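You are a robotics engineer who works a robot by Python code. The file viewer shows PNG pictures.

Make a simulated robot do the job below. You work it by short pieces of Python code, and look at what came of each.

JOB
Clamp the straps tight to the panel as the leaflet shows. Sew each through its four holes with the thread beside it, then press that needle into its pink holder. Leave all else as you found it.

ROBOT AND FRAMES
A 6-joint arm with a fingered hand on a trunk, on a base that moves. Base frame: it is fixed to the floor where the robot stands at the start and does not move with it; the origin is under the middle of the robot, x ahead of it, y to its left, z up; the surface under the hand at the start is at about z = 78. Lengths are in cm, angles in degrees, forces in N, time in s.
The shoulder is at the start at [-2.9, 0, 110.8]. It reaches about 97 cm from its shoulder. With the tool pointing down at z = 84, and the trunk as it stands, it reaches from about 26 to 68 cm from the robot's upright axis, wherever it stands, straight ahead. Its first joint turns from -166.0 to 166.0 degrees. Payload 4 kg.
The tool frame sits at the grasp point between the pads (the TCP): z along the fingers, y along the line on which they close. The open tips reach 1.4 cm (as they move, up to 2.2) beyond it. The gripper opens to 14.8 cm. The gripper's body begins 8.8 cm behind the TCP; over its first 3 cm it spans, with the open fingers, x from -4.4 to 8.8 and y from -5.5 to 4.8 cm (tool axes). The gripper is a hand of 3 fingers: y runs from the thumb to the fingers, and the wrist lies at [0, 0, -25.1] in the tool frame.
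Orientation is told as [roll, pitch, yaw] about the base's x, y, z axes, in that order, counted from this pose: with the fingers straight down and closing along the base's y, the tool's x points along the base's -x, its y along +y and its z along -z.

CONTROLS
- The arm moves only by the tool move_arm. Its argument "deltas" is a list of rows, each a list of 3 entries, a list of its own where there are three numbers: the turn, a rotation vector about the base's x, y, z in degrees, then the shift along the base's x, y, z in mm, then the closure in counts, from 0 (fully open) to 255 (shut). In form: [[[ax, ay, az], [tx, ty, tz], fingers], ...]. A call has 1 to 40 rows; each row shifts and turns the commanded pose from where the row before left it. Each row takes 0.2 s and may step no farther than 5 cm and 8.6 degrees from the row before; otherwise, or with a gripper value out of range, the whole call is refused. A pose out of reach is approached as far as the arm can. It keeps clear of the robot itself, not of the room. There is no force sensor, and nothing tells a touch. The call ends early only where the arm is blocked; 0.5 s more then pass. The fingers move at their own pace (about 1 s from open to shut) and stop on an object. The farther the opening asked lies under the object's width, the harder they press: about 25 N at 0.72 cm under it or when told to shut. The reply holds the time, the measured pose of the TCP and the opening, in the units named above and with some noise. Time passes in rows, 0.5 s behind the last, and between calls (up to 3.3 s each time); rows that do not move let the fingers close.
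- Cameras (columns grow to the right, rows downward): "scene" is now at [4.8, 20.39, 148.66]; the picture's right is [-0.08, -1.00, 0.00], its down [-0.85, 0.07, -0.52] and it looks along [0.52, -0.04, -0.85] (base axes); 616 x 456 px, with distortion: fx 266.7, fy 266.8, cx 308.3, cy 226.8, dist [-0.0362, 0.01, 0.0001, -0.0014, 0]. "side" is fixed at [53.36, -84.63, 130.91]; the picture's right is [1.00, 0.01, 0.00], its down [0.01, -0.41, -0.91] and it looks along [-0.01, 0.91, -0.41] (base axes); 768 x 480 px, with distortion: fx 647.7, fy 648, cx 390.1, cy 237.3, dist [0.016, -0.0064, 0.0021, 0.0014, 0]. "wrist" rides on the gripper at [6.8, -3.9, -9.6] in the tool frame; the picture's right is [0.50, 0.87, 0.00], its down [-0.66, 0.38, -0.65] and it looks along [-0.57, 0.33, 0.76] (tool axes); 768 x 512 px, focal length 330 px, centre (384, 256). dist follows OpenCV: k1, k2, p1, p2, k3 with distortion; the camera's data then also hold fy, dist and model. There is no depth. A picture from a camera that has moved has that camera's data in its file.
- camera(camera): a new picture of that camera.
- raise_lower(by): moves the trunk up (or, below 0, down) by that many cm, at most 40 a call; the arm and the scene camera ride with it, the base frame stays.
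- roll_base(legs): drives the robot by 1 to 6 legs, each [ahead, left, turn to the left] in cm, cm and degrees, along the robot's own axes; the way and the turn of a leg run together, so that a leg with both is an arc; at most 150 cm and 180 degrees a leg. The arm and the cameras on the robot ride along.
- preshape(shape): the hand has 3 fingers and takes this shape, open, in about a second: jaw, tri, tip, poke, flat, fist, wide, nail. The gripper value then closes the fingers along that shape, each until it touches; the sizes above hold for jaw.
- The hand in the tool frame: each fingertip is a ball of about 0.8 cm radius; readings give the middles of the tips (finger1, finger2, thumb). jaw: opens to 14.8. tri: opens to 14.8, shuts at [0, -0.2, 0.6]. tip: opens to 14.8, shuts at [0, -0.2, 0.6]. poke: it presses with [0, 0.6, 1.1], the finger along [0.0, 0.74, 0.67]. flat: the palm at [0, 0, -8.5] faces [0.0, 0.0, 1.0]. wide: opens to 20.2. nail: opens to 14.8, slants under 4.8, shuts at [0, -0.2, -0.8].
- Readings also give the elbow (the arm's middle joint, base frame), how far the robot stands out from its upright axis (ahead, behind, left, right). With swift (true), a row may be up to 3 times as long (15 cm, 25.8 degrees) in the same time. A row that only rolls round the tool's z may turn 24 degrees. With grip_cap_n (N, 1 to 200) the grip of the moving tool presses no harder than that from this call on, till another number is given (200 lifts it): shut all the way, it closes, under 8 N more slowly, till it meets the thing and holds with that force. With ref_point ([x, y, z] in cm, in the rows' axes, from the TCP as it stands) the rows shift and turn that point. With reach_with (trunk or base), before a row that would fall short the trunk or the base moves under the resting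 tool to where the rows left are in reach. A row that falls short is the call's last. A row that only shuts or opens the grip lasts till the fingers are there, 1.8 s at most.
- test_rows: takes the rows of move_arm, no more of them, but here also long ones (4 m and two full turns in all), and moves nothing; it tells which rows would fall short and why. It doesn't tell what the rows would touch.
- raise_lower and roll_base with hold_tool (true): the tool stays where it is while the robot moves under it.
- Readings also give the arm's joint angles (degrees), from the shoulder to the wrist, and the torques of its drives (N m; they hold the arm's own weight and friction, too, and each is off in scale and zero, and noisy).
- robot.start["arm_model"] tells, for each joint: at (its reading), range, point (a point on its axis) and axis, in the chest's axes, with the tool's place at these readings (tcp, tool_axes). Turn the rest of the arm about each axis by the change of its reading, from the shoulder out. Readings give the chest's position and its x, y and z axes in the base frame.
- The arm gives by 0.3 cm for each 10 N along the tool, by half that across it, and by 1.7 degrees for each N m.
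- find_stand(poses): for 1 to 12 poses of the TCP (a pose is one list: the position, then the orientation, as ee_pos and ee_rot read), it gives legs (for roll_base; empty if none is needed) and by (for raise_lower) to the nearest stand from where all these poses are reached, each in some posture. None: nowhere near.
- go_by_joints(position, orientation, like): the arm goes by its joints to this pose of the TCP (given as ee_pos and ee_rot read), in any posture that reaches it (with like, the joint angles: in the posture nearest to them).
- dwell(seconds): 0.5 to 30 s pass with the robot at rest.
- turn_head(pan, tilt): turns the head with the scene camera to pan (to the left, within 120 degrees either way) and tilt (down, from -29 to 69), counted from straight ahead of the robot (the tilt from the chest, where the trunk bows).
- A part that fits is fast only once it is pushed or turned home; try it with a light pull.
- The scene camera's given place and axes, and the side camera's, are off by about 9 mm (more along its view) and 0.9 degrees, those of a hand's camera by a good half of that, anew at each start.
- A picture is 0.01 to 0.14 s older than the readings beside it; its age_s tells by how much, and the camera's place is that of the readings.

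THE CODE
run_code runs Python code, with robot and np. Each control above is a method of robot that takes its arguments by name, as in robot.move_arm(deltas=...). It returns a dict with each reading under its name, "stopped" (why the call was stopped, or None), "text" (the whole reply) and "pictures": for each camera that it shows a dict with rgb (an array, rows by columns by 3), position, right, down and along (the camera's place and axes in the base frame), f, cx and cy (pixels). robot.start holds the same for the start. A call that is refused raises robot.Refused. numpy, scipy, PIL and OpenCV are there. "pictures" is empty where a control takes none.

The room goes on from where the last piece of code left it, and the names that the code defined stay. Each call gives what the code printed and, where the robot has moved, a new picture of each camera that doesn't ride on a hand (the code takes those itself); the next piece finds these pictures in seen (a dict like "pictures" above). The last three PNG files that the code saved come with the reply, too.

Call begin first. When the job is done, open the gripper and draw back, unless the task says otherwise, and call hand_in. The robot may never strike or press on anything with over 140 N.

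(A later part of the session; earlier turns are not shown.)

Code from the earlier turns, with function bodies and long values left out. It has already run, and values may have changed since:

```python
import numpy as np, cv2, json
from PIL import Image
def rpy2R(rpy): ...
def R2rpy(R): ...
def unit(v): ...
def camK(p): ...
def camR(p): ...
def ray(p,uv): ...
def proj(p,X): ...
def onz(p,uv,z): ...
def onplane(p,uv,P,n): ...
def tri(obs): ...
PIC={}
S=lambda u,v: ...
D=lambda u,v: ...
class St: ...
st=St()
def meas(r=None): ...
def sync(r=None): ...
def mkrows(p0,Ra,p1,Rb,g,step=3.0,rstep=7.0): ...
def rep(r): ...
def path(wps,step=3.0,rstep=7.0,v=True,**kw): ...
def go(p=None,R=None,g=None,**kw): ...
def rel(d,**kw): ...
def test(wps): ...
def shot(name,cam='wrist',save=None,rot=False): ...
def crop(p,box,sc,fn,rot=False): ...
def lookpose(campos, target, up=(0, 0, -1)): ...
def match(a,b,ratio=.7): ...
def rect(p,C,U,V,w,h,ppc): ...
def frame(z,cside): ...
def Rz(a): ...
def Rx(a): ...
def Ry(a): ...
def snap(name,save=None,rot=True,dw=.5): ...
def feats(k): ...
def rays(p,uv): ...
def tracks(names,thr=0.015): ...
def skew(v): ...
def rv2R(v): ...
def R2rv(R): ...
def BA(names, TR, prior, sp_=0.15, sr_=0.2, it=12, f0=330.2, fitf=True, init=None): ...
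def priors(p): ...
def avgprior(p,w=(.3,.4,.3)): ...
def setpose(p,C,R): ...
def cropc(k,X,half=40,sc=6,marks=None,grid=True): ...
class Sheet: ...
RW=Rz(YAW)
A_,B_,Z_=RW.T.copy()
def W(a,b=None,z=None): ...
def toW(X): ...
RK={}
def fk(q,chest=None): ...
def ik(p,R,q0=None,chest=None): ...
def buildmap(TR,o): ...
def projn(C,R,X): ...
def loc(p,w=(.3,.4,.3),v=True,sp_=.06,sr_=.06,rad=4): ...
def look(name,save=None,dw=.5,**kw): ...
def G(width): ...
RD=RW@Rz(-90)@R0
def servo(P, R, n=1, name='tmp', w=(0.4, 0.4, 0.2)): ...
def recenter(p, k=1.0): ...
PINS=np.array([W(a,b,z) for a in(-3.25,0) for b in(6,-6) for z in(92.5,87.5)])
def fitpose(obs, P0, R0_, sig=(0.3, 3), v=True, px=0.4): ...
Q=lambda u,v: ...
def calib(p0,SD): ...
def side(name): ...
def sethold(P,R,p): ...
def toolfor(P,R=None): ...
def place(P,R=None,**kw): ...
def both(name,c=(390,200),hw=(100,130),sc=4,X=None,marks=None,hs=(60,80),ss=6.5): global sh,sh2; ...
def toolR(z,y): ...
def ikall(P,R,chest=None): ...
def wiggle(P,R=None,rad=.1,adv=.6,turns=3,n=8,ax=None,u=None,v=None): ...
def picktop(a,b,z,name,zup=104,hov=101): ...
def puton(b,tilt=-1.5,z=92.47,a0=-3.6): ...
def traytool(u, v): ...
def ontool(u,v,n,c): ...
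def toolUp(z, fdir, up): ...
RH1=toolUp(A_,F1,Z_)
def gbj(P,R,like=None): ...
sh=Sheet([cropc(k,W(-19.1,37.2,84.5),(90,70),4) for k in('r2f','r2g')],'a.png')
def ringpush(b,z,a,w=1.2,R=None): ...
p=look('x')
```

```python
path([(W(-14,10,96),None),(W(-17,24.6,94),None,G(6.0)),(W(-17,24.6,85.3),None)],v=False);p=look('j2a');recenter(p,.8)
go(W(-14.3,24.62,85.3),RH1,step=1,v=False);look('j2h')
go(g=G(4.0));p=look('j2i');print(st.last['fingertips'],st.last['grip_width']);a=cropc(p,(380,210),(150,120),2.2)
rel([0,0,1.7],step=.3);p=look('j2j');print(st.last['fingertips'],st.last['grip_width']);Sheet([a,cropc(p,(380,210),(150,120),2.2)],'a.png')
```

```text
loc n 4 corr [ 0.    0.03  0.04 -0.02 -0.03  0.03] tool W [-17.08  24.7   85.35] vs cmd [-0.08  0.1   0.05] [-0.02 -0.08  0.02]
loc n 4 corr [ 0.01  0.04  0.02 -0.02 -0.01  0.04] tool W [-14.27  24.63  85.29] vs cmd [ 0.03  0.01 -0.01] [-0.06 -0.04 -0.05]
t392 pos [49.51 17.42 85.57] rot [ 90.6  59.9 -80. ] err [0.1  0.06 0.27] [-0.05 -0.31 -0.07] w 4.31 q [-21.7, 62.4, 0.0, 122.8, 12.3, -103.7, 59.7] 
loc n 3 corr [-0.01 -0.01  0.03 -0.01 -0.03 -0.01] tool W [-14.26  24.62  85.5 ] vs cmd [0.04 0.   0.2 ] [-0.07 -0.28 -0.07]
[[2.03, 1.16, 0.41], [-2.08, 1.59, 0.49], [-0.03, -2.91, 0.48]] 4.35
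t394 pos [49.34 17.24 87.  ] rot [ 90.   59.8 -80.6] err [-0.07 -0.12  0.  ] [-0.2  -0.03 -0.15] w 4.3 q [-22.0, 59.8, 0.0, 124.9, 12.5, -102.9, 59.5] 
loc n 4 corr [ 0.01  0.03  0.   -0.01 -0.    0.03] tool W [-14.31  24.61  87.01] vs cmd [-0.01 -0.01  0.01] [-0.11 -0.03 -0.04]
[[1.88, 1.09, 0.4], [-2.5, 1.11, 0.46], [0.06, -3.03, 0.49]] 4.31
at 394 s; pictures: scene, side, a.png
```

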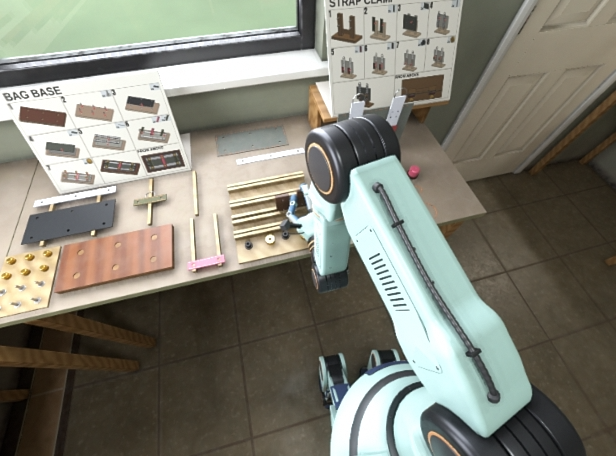

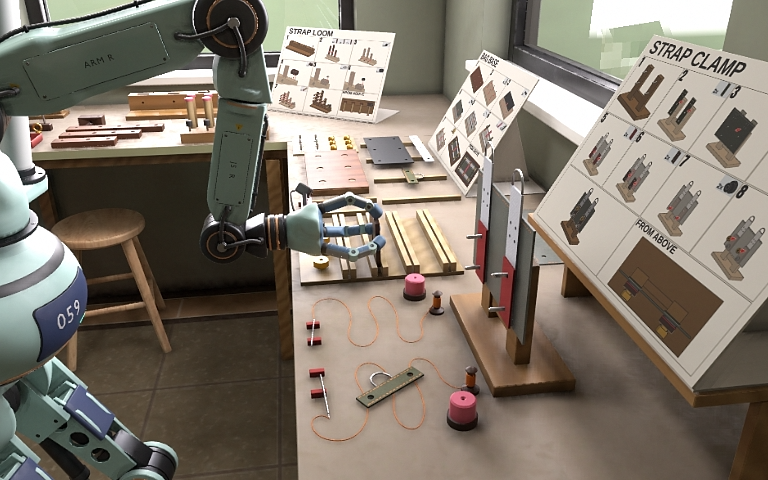

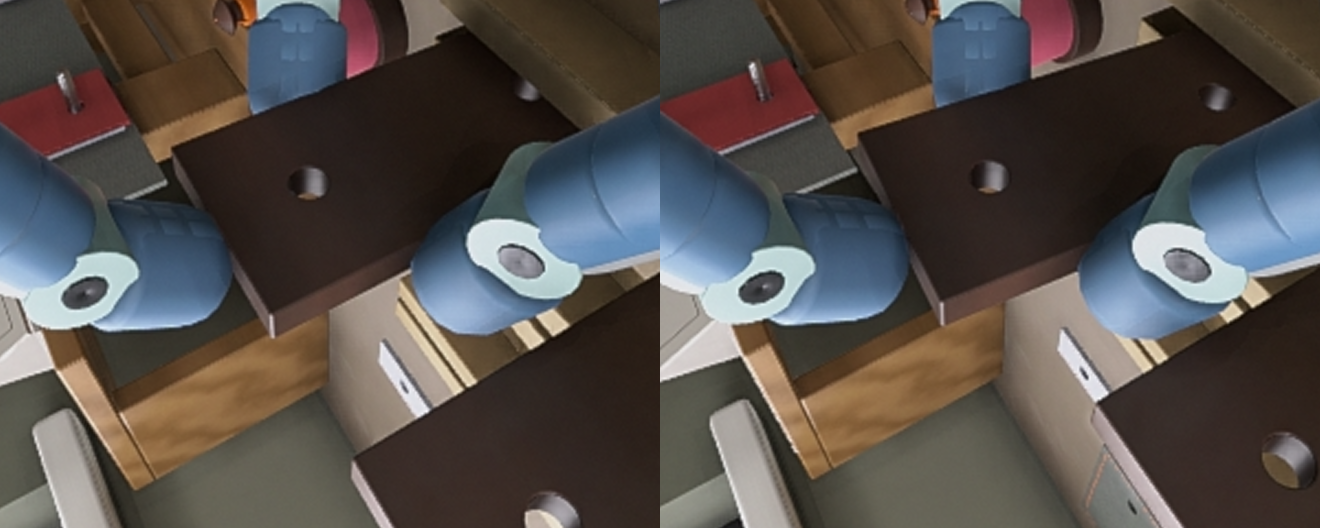

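```python
rel([0,0,2],step=.5,v=False);go(W(-14.3,24.6,95),step=1.5,v=False)
path([(W(-12,0,95),None),(W(-8,-6,92.6),RH1)],step=2,v=False)
go(W(-5.2,-6.1,92.6),step=1);p=both('j2n',c=(370,200),hw=(135,115),sc=3.5,marks=PINS,X=W(-4,-6,91),hs=(40,60),ss=7);print(st.last['fingertips'],st.last['grip_width'])
def bright(fn='a.png',g=.6):
    a=np.array(Image.open(fn))/255.;Image.fromarray((a**g*255).astype('u1')).save(fn)
bright()
```

```text
t402 pos [ 63.51 -11.45  92.48] rot [ 90.1  59.8 -80.3] err [ 0.03 -0.03 -0.12] [-0.19 -0.08  0.06] w 4.36 q [18.7, 53.7, 0.0, 105.0, -28.6, -79.7, 68.6] 
loc n 4 corr [ 0.04  0.04 -0.01 -0.01  0.01  0.03] tool W [-5.15 -6.09 92.47] vs cmd [ 0.05  0.01 -0.13] [-0.02  0.01  0.02]
[[2.0, 1.12, 0.41], [-2.38, 1.34, 0.49], [-0.01, -2.92, 0.49]] 4.35
at 403 s; pictures: scene, side, a.png
```

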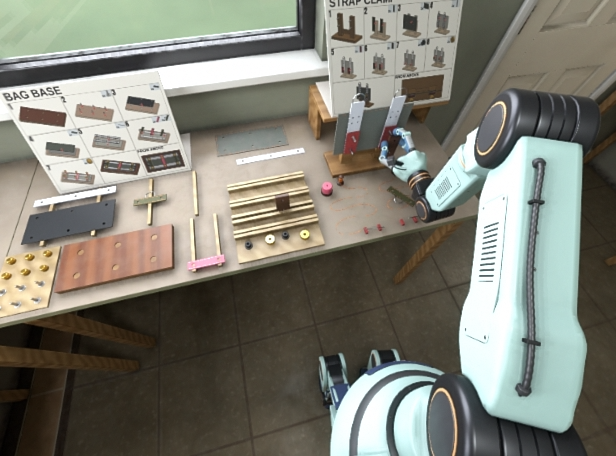

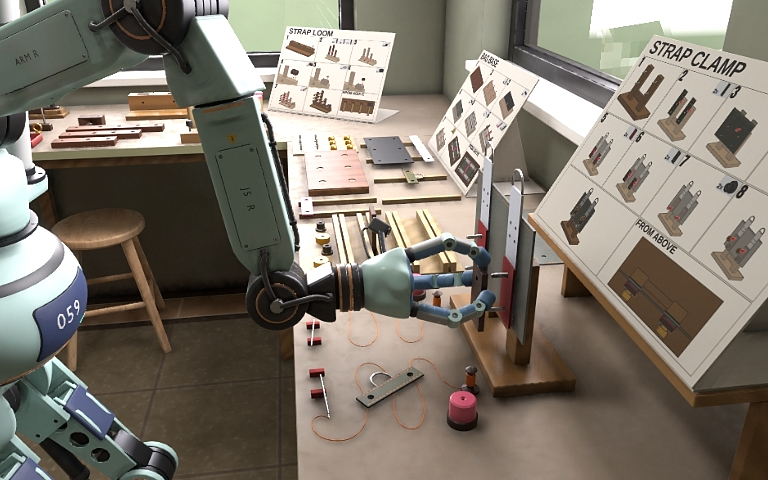

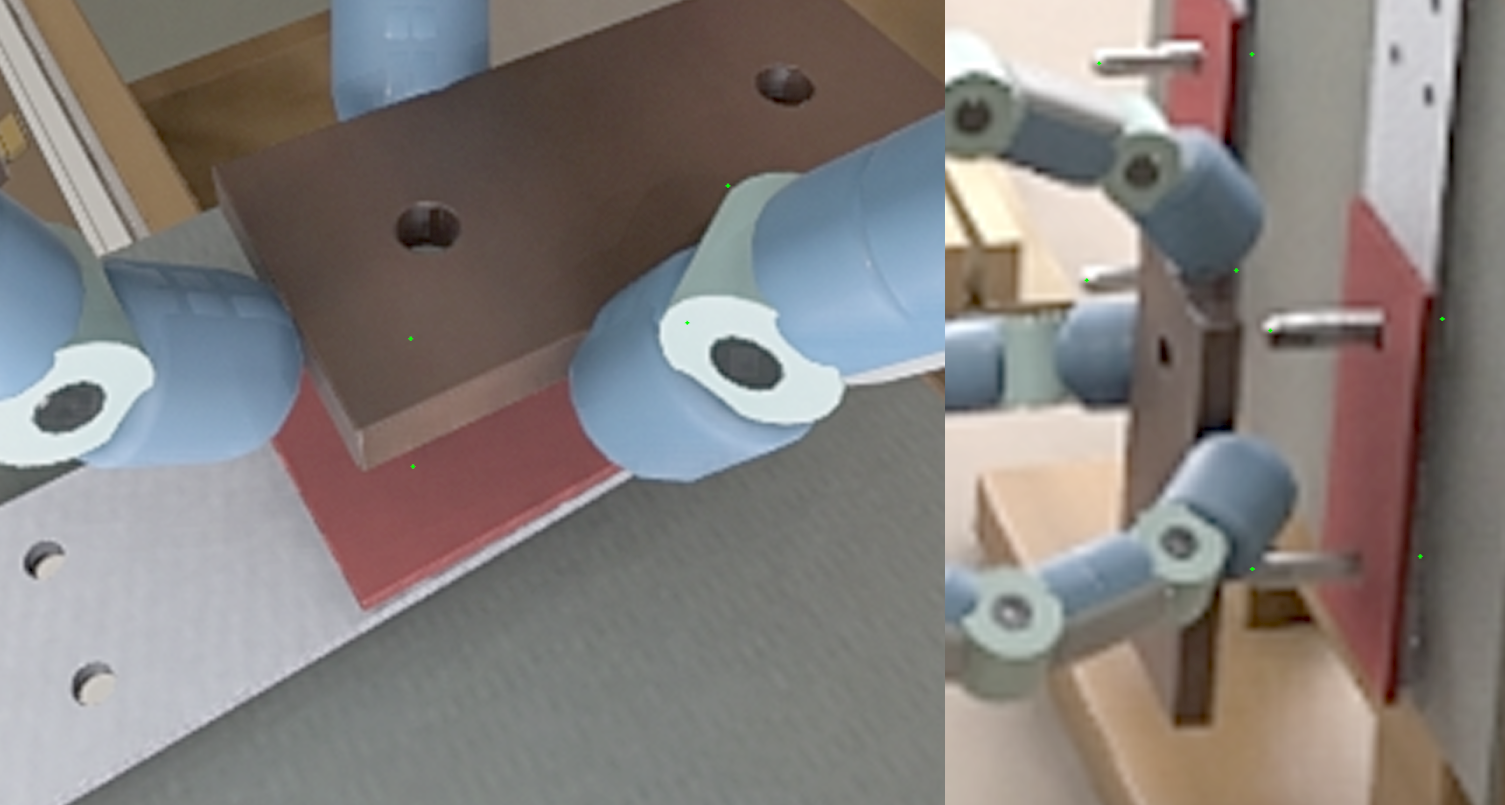

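```python
obs=[((0,-1.97,1.85),sh(217,166)),((0,1.97,1.85),sh(359,429)),((0.8,1.97,1.85),sh(364,469)),((0,0,0),sh(428,226)),((0,0,-5),sh(785,84)),((0,0,0),sh(1163,353)),((0,-1.97,-6.85),sh(1174,724)),((0.8,-1.97,-6.85),sh(1212,723)),((0,-1.97,1.85),sh(1202,324))]
P,R=fitpose(obs,W(-5.2,-6,92.2),RW,sig=(.5,8));sethold(P,R,PIC['j2n'])
place(W(-4.6,-6,92.48));p=both('j2o',c=(370,200),hw=(135,115),sc=3.5,marks=PINS,X=W(-4,-6,91),hs=(40,60),ss=7);bright()
```

```text
pose W [-5.2  -6.03 92.17] rot W [ 2.44 -0.74  0.79] sd [0.04 0.02 0.02 0.27 0.34 0.58] res [1.4, -0.0, -0.0, -0.0, 0.5, -0.4, -1.4, 0.5, -0.7, 0.1, 0.3, 0.1, 0.0, 0.7, 0.6, 0.2, 0.2, -0.7]
t403 pos [ 64.18 -11.33  92.81] rot [ 89.1  57.7 -81.9] err [ 0.11 -0.06 -0.1 ] [ 0.19 -0.21  0.11] w 4.35 q [17.9, 53.0, 0.0, 104.7, -27.1, -78.1, 66.4] 
loc n 4 corr [-0.    0.01 -0.01 -0.01  0.01  0.01] tool W [-4.51 -6.05 92.83] vs cmd [ 0.08 -0.   -0.08] [ 0.18 -0.19 -0.02]
at 404 s; pictures: scene, side, a.png
```

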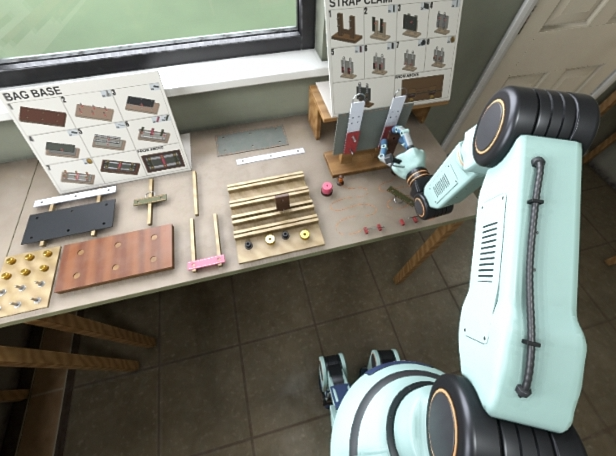

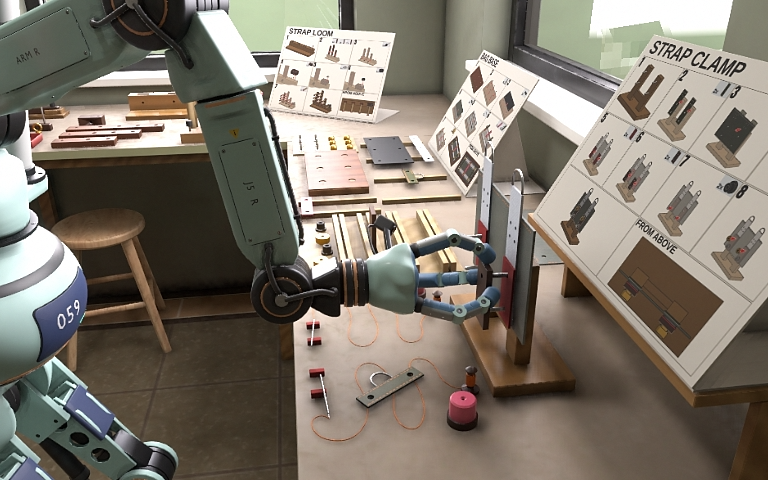

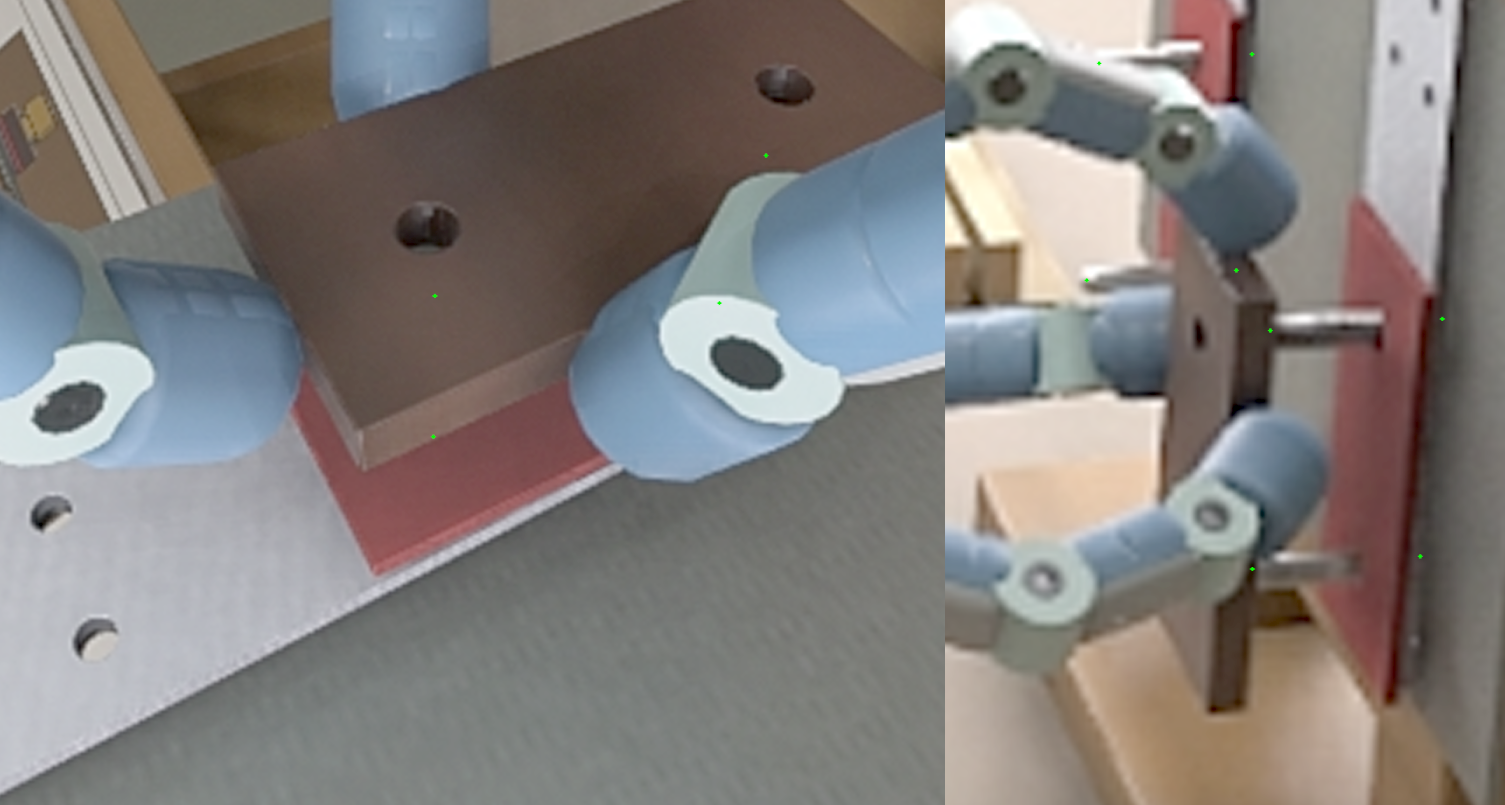

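```python
place(W(-4.25,-6,92.48),v=False);wiggle(W(-4.25,-6,92.48),rad=.09,adv=.6);wiggle(W(-3.65,-6,92.48),rad=.05,adv=.5,turns=2);p=both('j2p',c=(370,200),hw=(135,115),sc=2.6,marks=PINS,X=W(-4,-6,91),hs=(40,60),ss=5);print(st.last['fingertips']);bright()
```

```text
t410 pos [ 65.02 -11.21  92.91] rot [ 89.1  57.7 -82. ] err [ 0.02 -0.1  -0.  ] [ 0.19 -0.21  0.01] w 4.3 q [17.4, 53.4, 0.0, 103.2, -26.7, -76.9, 66.8] 
t413 pos [ 65.57 -11.05  92.79] rot [ 89.1  57.8 -82. ] err [ 0.07 -0.02 -0.12] [ 0.29 -0.2   0.01] w 4.37 q [17.2, 53.7, 0.0, 102.1, -26.6, -76.2, 67.1] 
loc n 3 corr [ 0.02 -0.03  0.01 -0.02  0.   -0.01] tool W [-3.09 -6.1  92.8 ] vs cmd [ 0.06 -0.05 -0.11] [ 0.16 -0.17 -0.07]
[[1.82, 1.09, 0.34], [-2.36, 1.3, 0.5], [-0.01, -2.92, 0.49]]
at 413 s; pictures: scene, side, a.png
```

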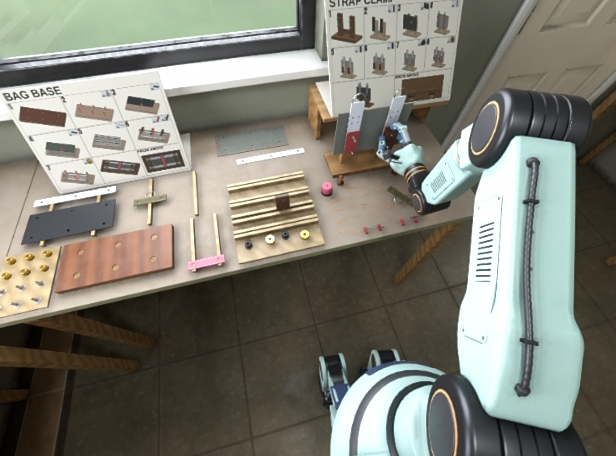

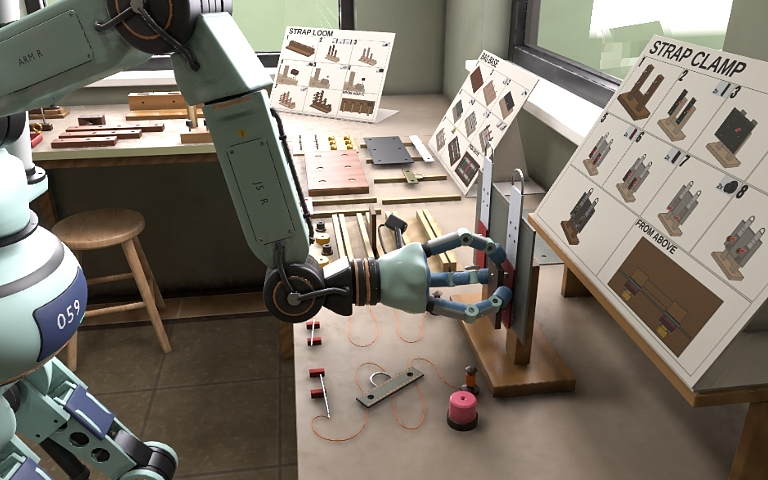

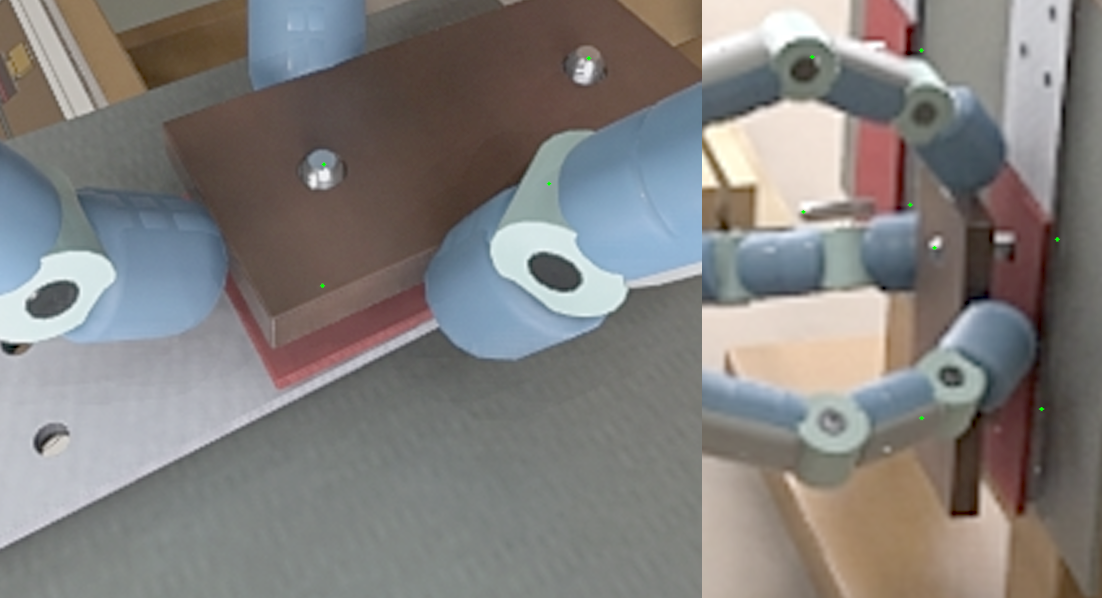

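```python
place(W(-2.45,-6,92.5),step=.12,v=False);go(g=G(5.8),v=False);rel(-3*A_,step=1,v=False);side('x1')
path([(W(-8,-6,93),RH1),(W(-14,10,96),None),(W(-17,30.93,94),None,G(6.0)),(W(-17,30.93,85.3),None)],v=False);p=look('j1a');recenter(p,.8)
go(W(-14.3,30.93,85.3),RH1,step=1,v=False);look('j1h')
go(g=G(4.0));p=look('j1i');print(st.last['fingertips'],st.last['grip_width']);a=cropc(p,(380,210),(150,120),2)
rel([0,0,1.7],step=.3);p=look('j1j');print(st.last['fingertips'],st.last['grip_width']);Sheet([a,cropc(p,(380,210),(150,120),2)],'a.png')
side('x2');Sheet([cropc(k,W(-1,-2,95),(45,100),3) for k in('x1','x2')],'b.png')
```

```text
loc n 4 corr [ 0.    0.01  0.01 -0.01 -0.01  0.01] tool W [-17.03  30.86  85.28] vs cmd [-0.03 -0.07 -0.02] [-0.06  0.   -0.11]
loc n 4 corr [ 0.02  0.03 -0.   -0.01  0.01  0.03] tool W [-14.16  31.    85.17] vs cmd [ 0.14  0.07 -0.13] [-0.06  0.01 -0.09]
t424 pos [48.48 23.63 85.46] rot [ 90.7  60.2 -80. ] err [0.12 0.04 0.16] [ 0.26 -0.31 -0.16] w 4.58 q [-31.3, 62.9, 0.0, 119.2, 21.9, -100.6, 59.5] 
loc n 5 corr [-0.01  0.    0.04 -0.02 -0.04 -0.  ] tool W [-14.2   30.98  85.42] vs cmd [0.1  0.05 0.12] [-0.02 -0.24 -0.1 ]
[[2.11, 1.19, 0.36], [-1.93, 1.76, 0.48], [-0.01, -2.92, 0.43]] 4.62
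t427 pos [48.35 23.6  86.89] rot [ 89.9  59.9 -80.7] err [-0.01  0.01 -0.11] [-0.11  0.03 -0.16] w 4.62 q [-31.4, 60.2, 0.0, 121.4, 21.9, -99.7, 59.1] 
loc n 2 corr [ 0.01  0.02 -0.   -0.    0.    0.02] tool W [-14.24  30.96  86.91] vs cmd [ 0.06  0.03 -0.09] [-0.06  0.02 -0.11]
[[1.59, 0.88, 0.35], [-2.59, 1.22, 0.51], [-0.01, -2.97, 0.52]] 4.56
at 427 s; pictures: scene, side, a.png, b.png
```

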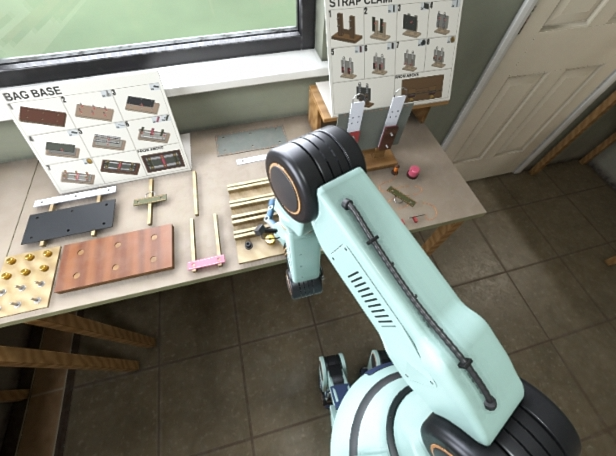

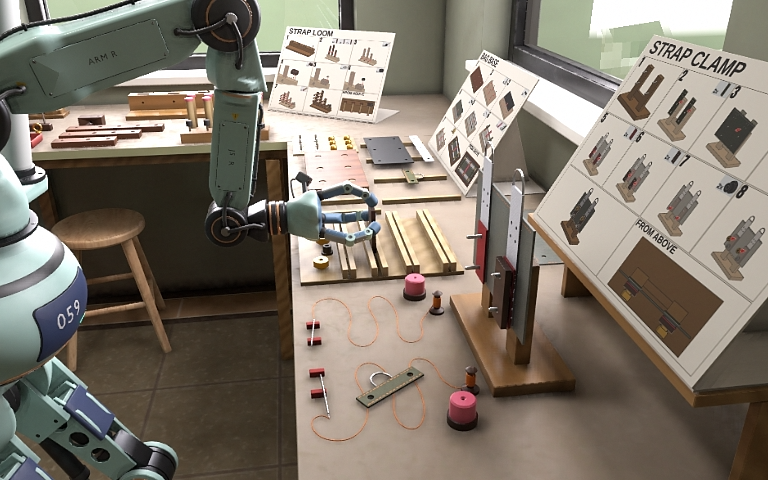

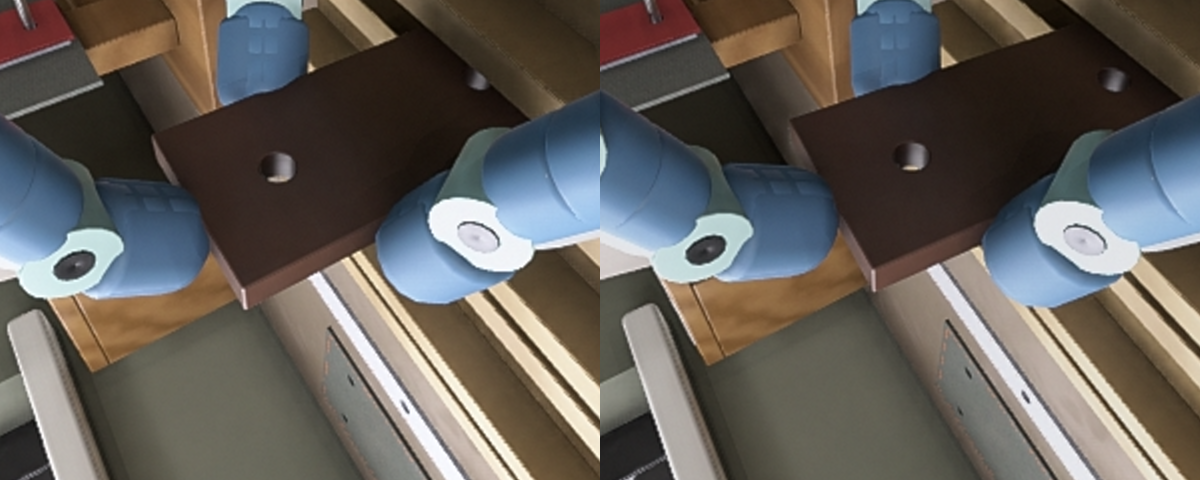

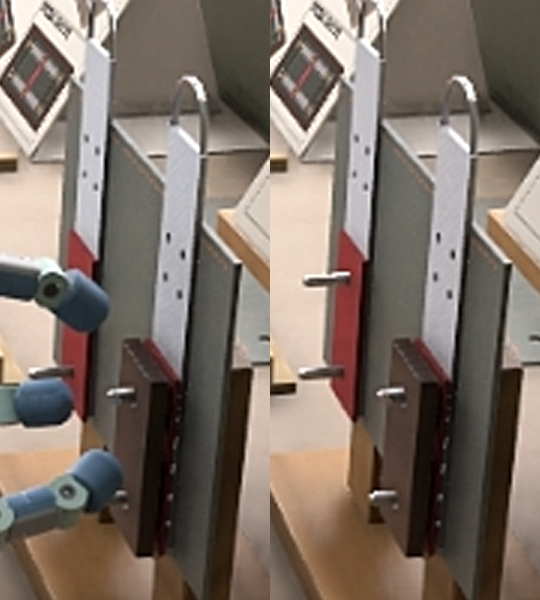

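```python
rel([0,0,2],step=.5,v=False);go(W(-14.3,30.9,95),step=1.5,v=False)
path([(W(-12,12,95),None),(W(-8,6,93),RH1)],step=2,v=False)
go(W(-5.0,6,93.1),step=1);p=both('j1n',c=(370,195),hw=(135,115),sc=3.5,marks=PINS,X=W(-4,6,91),hs=(40,60),ss=7);print(st.last['fingertips'],st.last['grip_width']);bright()
```

```text
t434 pos [61.86  0.56 93.05] rot [ 90.   59.9 -80.6] err [ 0.19  0.02 -0.05] [-0.1  -0.02 -0.15] w 4.57 q [4.6, 50.5, 0.0, 113.8, -14.1, -83.2, 62.3] 
loc n 0 corr [0. 0. 0. 0. 0. 0.] tool W [-4.89  6.   93.09] vs cmd [ 0.11  0.   -0.01] [-0.06 -0.01 -0.17]
[[1.82, 1.04, 0.4], [-2.35, 1.35, 0.43], [-0.06, -3.0, 0.44]] 4.57
at 435 s; pictures: scene, side, a.png
```

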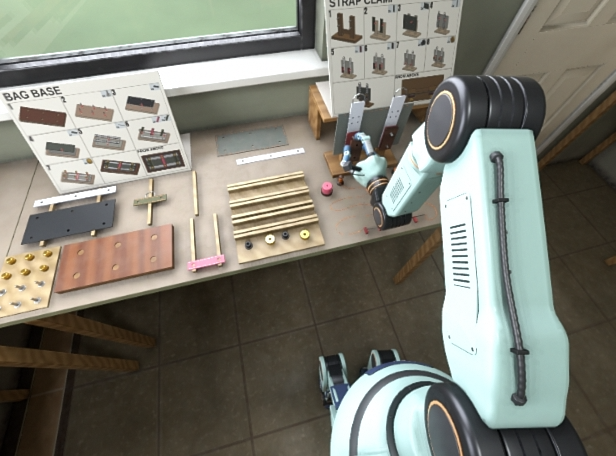

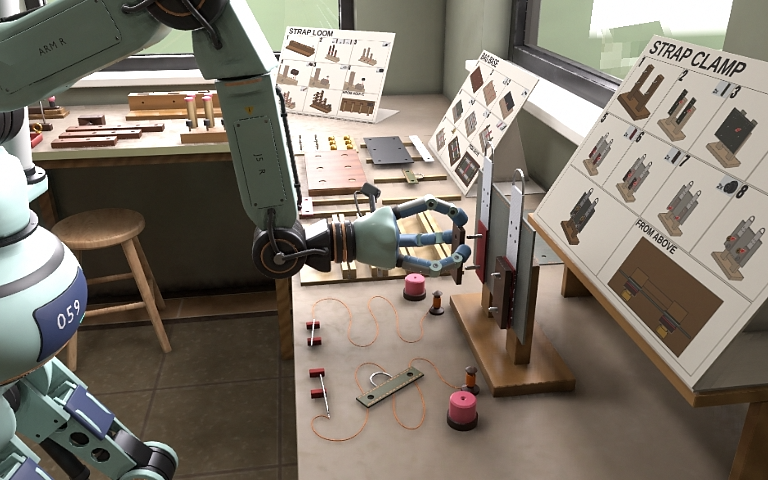

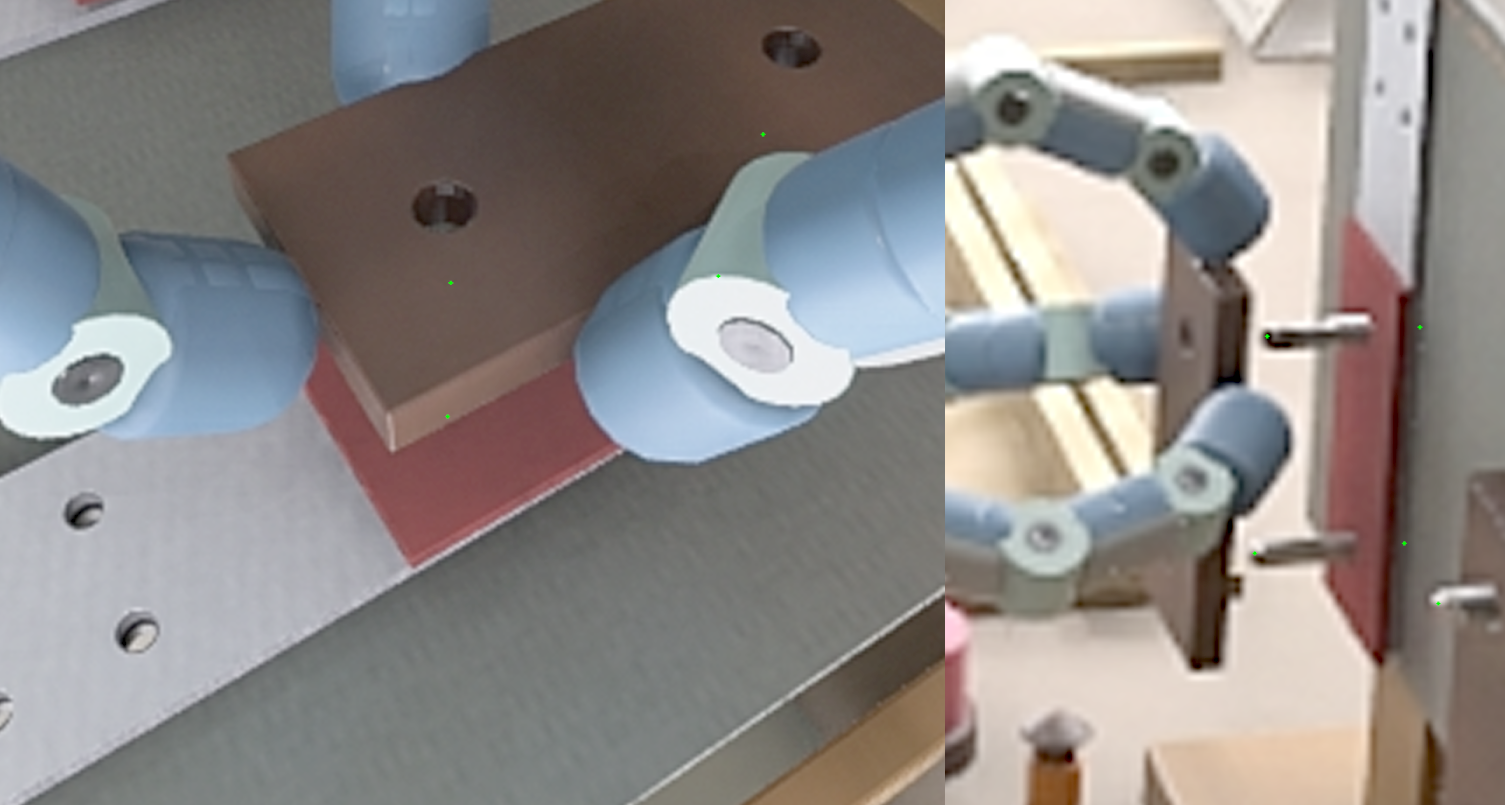

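```python
for q in ((84,510),(137,631)): print(toW(onplane(*sh(*q),W(-.85,0,0),A_)))
obs=[((0,-1.97,1.85),sh(229,156)),((0,1.97,1.85),sh(390,412)),((0.8,1.97,1.85),sh(393,452)),((0,0,0),sh(444,206)),((0,0,-5),sh(791,47)),((0,0,0),sh(1186,333)),((0,-1.97,-6.85),sh(1191,668)),((0.8,-1.97,-6.85),sh(1221,667)),((0,-1.97,1.85),sh(1218,293))]
P,R=fitpose(obs,W(-5,6,92.5),RW,sig=(.5,8));sethold(P,R,PIC['j1n'])
place(W(-4.6,6,92.48),v=False);place(W(-4.25,6,92.48),v=False);wiggle(W(-4.25,6,92.48),rad=.1,adv=.6);p=both('j1p',c=(370,200),hw=(135,115),sc=2.6,marks=PINS,X=W(-4,6,91),hs=(40,60),ss=5);print(st.last['fingertips']);bright()
```

```text
[-0.85  5.24 97.49]
[-0.85  7.04 97.46]
pose W [-4.91  6.1  92.6 ] rot W [0.11 0.86 0.74] sd [0.04 0.02 0.02 0.22 0.33 0.61] res [0.9, -0.1, 0.2, -0.1, 0.1, -0.2, -1.4, 0.5, -0.4, 0.1, 0.2, 0.1, 0.1, 0.8, 1.2, 0.6, 0.0, -0.5]
t441 pos [63.11  0.53 92.75] rot [ 91.7  60.  -79.6] err [ 0.2  -0.13 -0.23] [0.11 0.03 0.12] w 4.6 q [4.2, 51.8, 0.0, 111.3, -13.2, -82.7, 62.6] 
loc n 0 corr [0. 0. 0. 0. 0. 0.] tool W [-3.65  5.84 92.83] vs cmd [ 0.1  -0.06 -0.14] [ 0.09 -0.    0.06]
[[1.82, 1.04, 0.4], [-2.4, 1.37, 0.43], [-0.06, -3.0, 0.44]]
at 441 s; pictures: scene, side, a.png
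```

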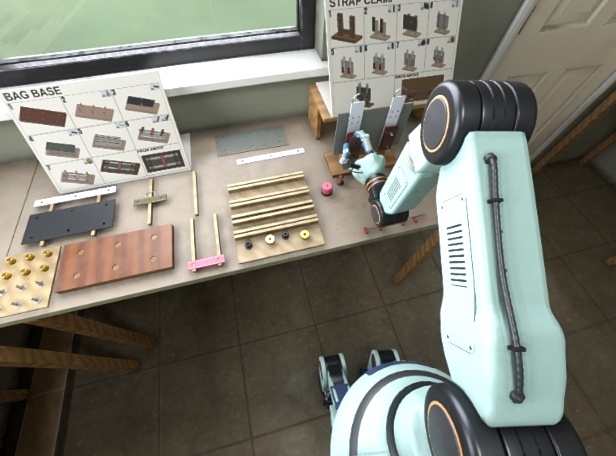

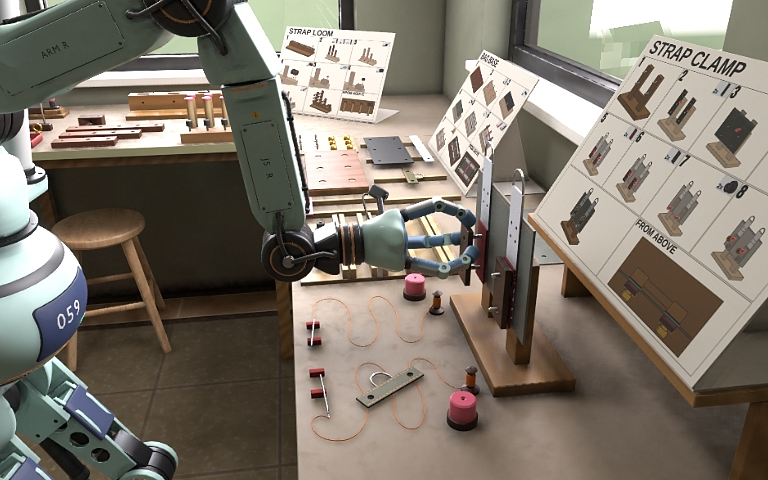

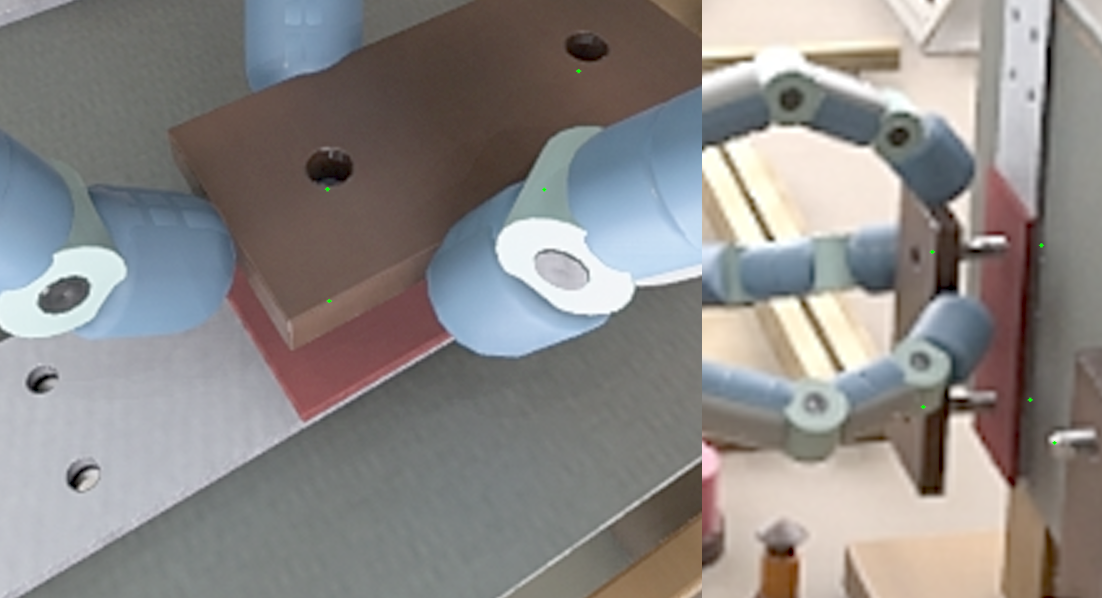

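```python
wiggle(W(-3.65,6,92.53),rad=.05,adv=.6,turns=2);place(W(-2.4,6,92.53),step=.12);p=both('j1q',c=(370,200),hw=(135,115),sc=2.6,marks=PINS,X=W(-3,2,93),hs=(50,60),ss=4);print(st.last['fingertips']);bright()
```

```text
t445 pos [63.71  0.68 92.95] rot [ 91.8  60.  -79.6] err [ 0.2  -0.07 -0.08] [ 0.12 -0.02  0.03] w 4.6 q [3.9, 51.9, 0.0, 110.1, -13.0, -81.8, 62.7] 
t446 pos [64.21  0.83 92.93] rot [ 91.7  60.  -79.6] err [ 0.06 -0.03 -0.1 ] [0.11 0.03 0.12] w 4.6 q [3.8, 52.1, 0.0, 109.0, -12.9, -80.8, 62.9] 
loc n 1 corr [ 0.03  0.01 -0.05  0.02  0.03  0.02] tool W [-2.43  5.87 92.91] vs cmd [ 0.07 -0.04 -0.11] [0.12 0.02 0.08]
[[1.82, 1.04, 0.4], [-2.41, 1.27, 0.41], [-0.06, -3.0, 0.44]]
at 447 s; pictures: scene, side, a.png
```

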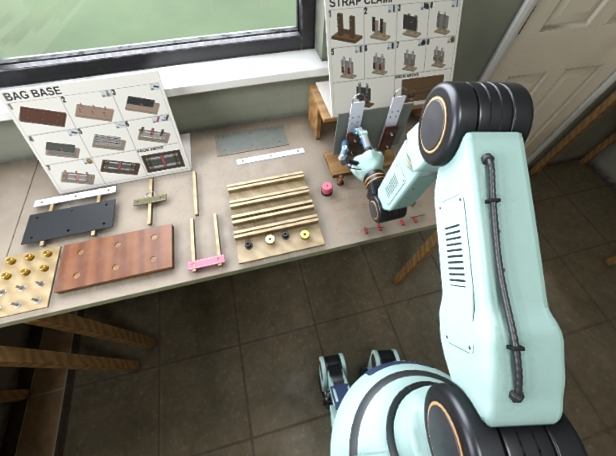

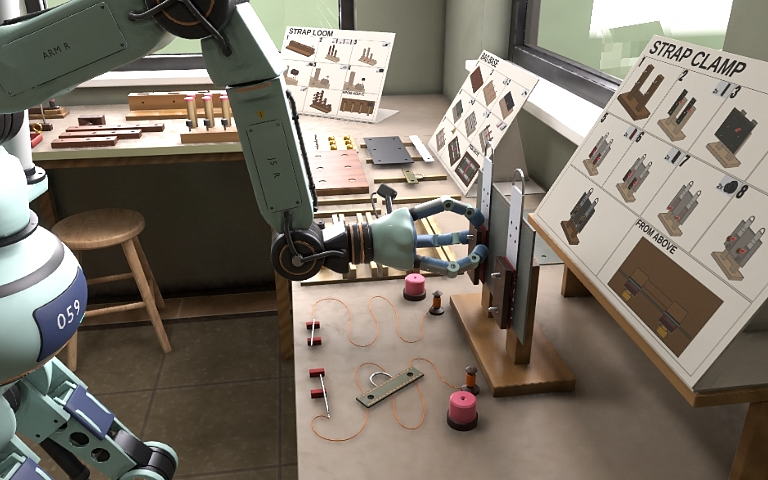

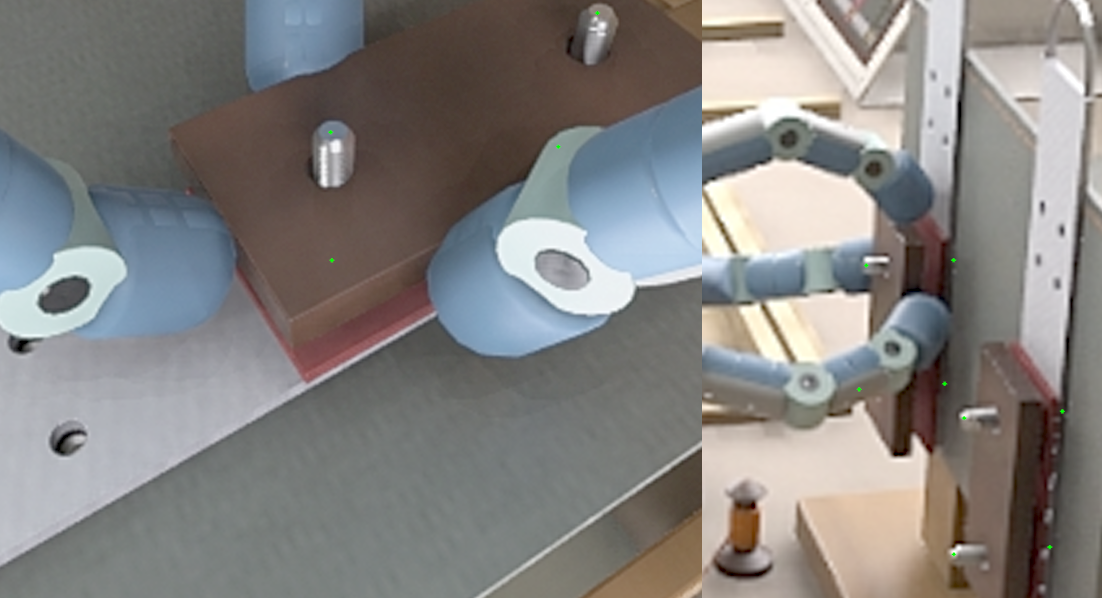

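```python
go(g=G(5.8),v=False);rel(-3*A_,step=1,v=False);go(W(-6.5,6,92.5),RH1,G(1.2),v=False);p=look('x');recenter(p,.8)
for b in(6,-6):
    for z in(92.5,87.5):
        path([(W(-6,b,z),None),(W(-4.4,b,z),None)],v=False);go(W(-3.6,b,z),step=.1);go(W(-6,b,z),v=False)
go(W(-10,0,92),v=False);side('x1');Sheet([cropc('x1',W(-1,-1,94),(45,90),5)],'b.png')
```

```text
loc n 3 corr [ 0.03  0.01 -0.06  0.03  0.05  0.02] tool W [-6.4   5.94 92.3 ] vs cmd [ 0.1  -0.06 -0.2 ] [0.16 0.05 0.22]
t453 pos [63.13  0.71 92.63] rot [ 90.   60.2 -80.2] err [ 0.08 -0.07  0.13] [ 0.08 -0.03  0.07] w 1.23 q [4.4, 51.7, 0.0, 111.1, -14.4, -81.7, 63.0] 
t456 pos [63.04  0.74 87.49] rot [ 90.   60.1 -80.3] err [-0.01 -0.04 -0.01] [-0.02 -0.05 -0.03] w 1.23 q [4.3, 59.2, 0.0, 106.4, -14.2, -84.4, 62.3] 
t460 pos [ 65.16 -10.92  92.52] rot [ 90.   60.1 -80.3] err [0.12 0.14 0.02] [-0.02 -0.05 -0.03] w 1.23 q [17.8, 54.2, 0.0, 102.2, -28.2, -77.5, 69.7] 
t464 pos [ 65.14 -11.07  87.59] rot [ 90.   60.1 -80.2] err [ 0.1  -0.01  0.09] [-0.02 -0.05  0.07] w 1.23 q [17.5, 61.4, 0.0, 97.6, -27.7, -79.7, 68.4]
at 466 s; pictures: scene, side, b.png
```

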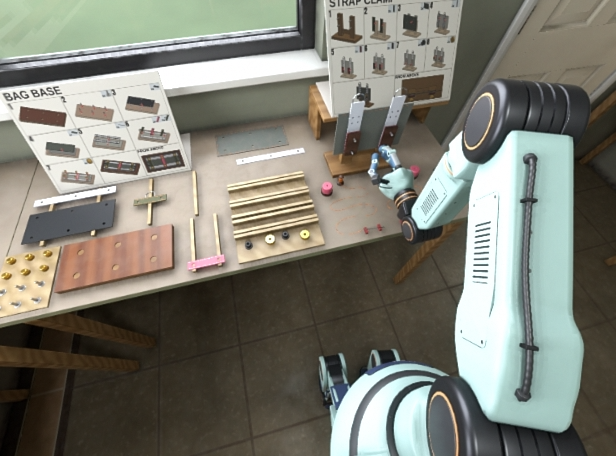

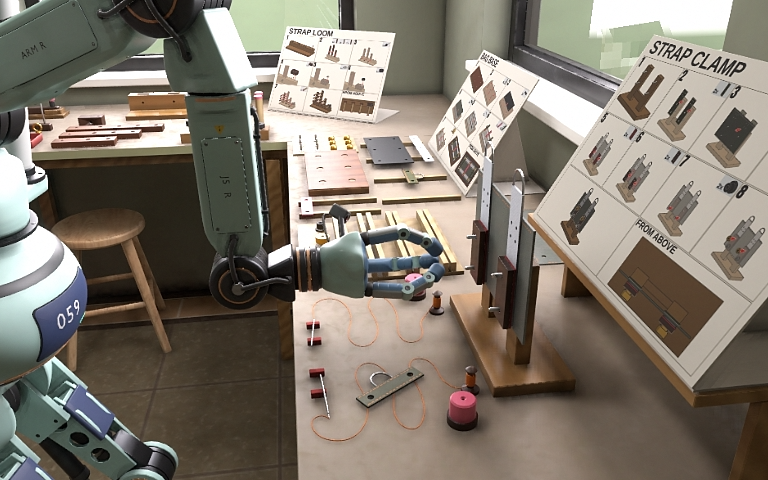

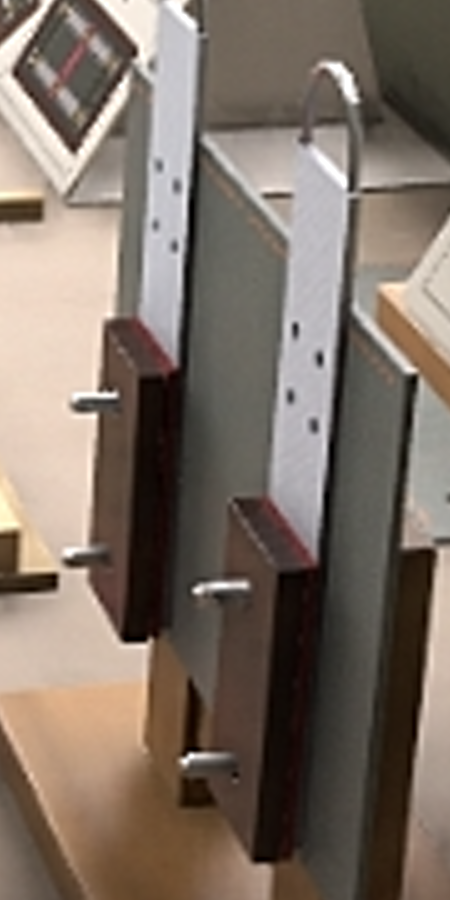

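```python
path([(W(-14,10,96),None),(W(-20,33,100),None)],v=False)
qd=[q for q in ikall(W(-22,33,100),RD) if abs(q[4])<60][0];print(qd)
gbj(W(-22,33,100),RD,qd)
go(W(-22.1,34,90),g=G(5));p=look('c0');recenter(p,.8)
go(W(-22.1,32.1,84.5));look('c1')
go(W(-24,41,85),Rz(25)@RD);look('c2')
sh=Sheet([cropc(k,W(RK[n])-[0,0,.7],(48,48),5) for k in('c0','c1','c2') for n in('cap1','nut1','cap2')],'a.png',3)
```

```text
[-29.85  20.75   0.    97.1   -5.15  54.89  22.91]
t472 pos [40.36 24.38 99.92] rot [ -0.2  -0.1 -80.4] err [-0.06  0.03 -0.08] [-0.13  0.18  0.05] w 1.22 q [-29.8, 20.8, 0.0, 97.1, -5.3, 54.9, 22.9] 
t474 pos [39.99 25.41 89.98] rot [ -0.2  -0.2 -80.5] err [-0.17  0.09 -0.02] [-0.23  0.16 -0.05] w 4.94 q [-30.3, 29.9, 0.0, 100.9, -6.6, 42.3, 25.3] 
loc n 7 corr [-0.01 -0.    0.    0.04  0.   -0.06] tool W [-22.22  34.08  90.04] vs cmd [-0.12  0.08  0.04] [-0.08  0.01 -0.05]
t475 pos [40.49 23.06 84.36] rot [ -0.2  -0.2 -80.4] err [ 0.02 -0.39 -0.14] [-0.17  0.16  0.09] w 5.01 q [-27.4, 35.2, 0.0, 102.3, -6.9, 35.3, 23.1] 
loc n 5 corr [ 0.01  0.01 -0.02  0.04 -0.03  0.01] tool W [-22.09  31.92  84.46] vs cmd [ 0.01 -0.18 -0.04] [-0.06 -0.01  0.05]
t477 pos [37.24 31.98 84.97] rot [  0.2  -0.3 -55.6] err [ 0.12  0.07 -0.03] [-0.13 -0.33 -0.15] w 5.01 q [-37.5, 37.2, 0.0, 98.6, -8.9, 37.8, 9.8] 
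loc n 2 corr [ 0.01 -0.   -0.    0.   -0.01  0.02] tool W [-23.89  41.01  84.99] vs cmd [ 0.11  0.01 -0.01] [-0.04 -0.12 -0.22]
at 477 s; pictures: scene, side, a.png
```

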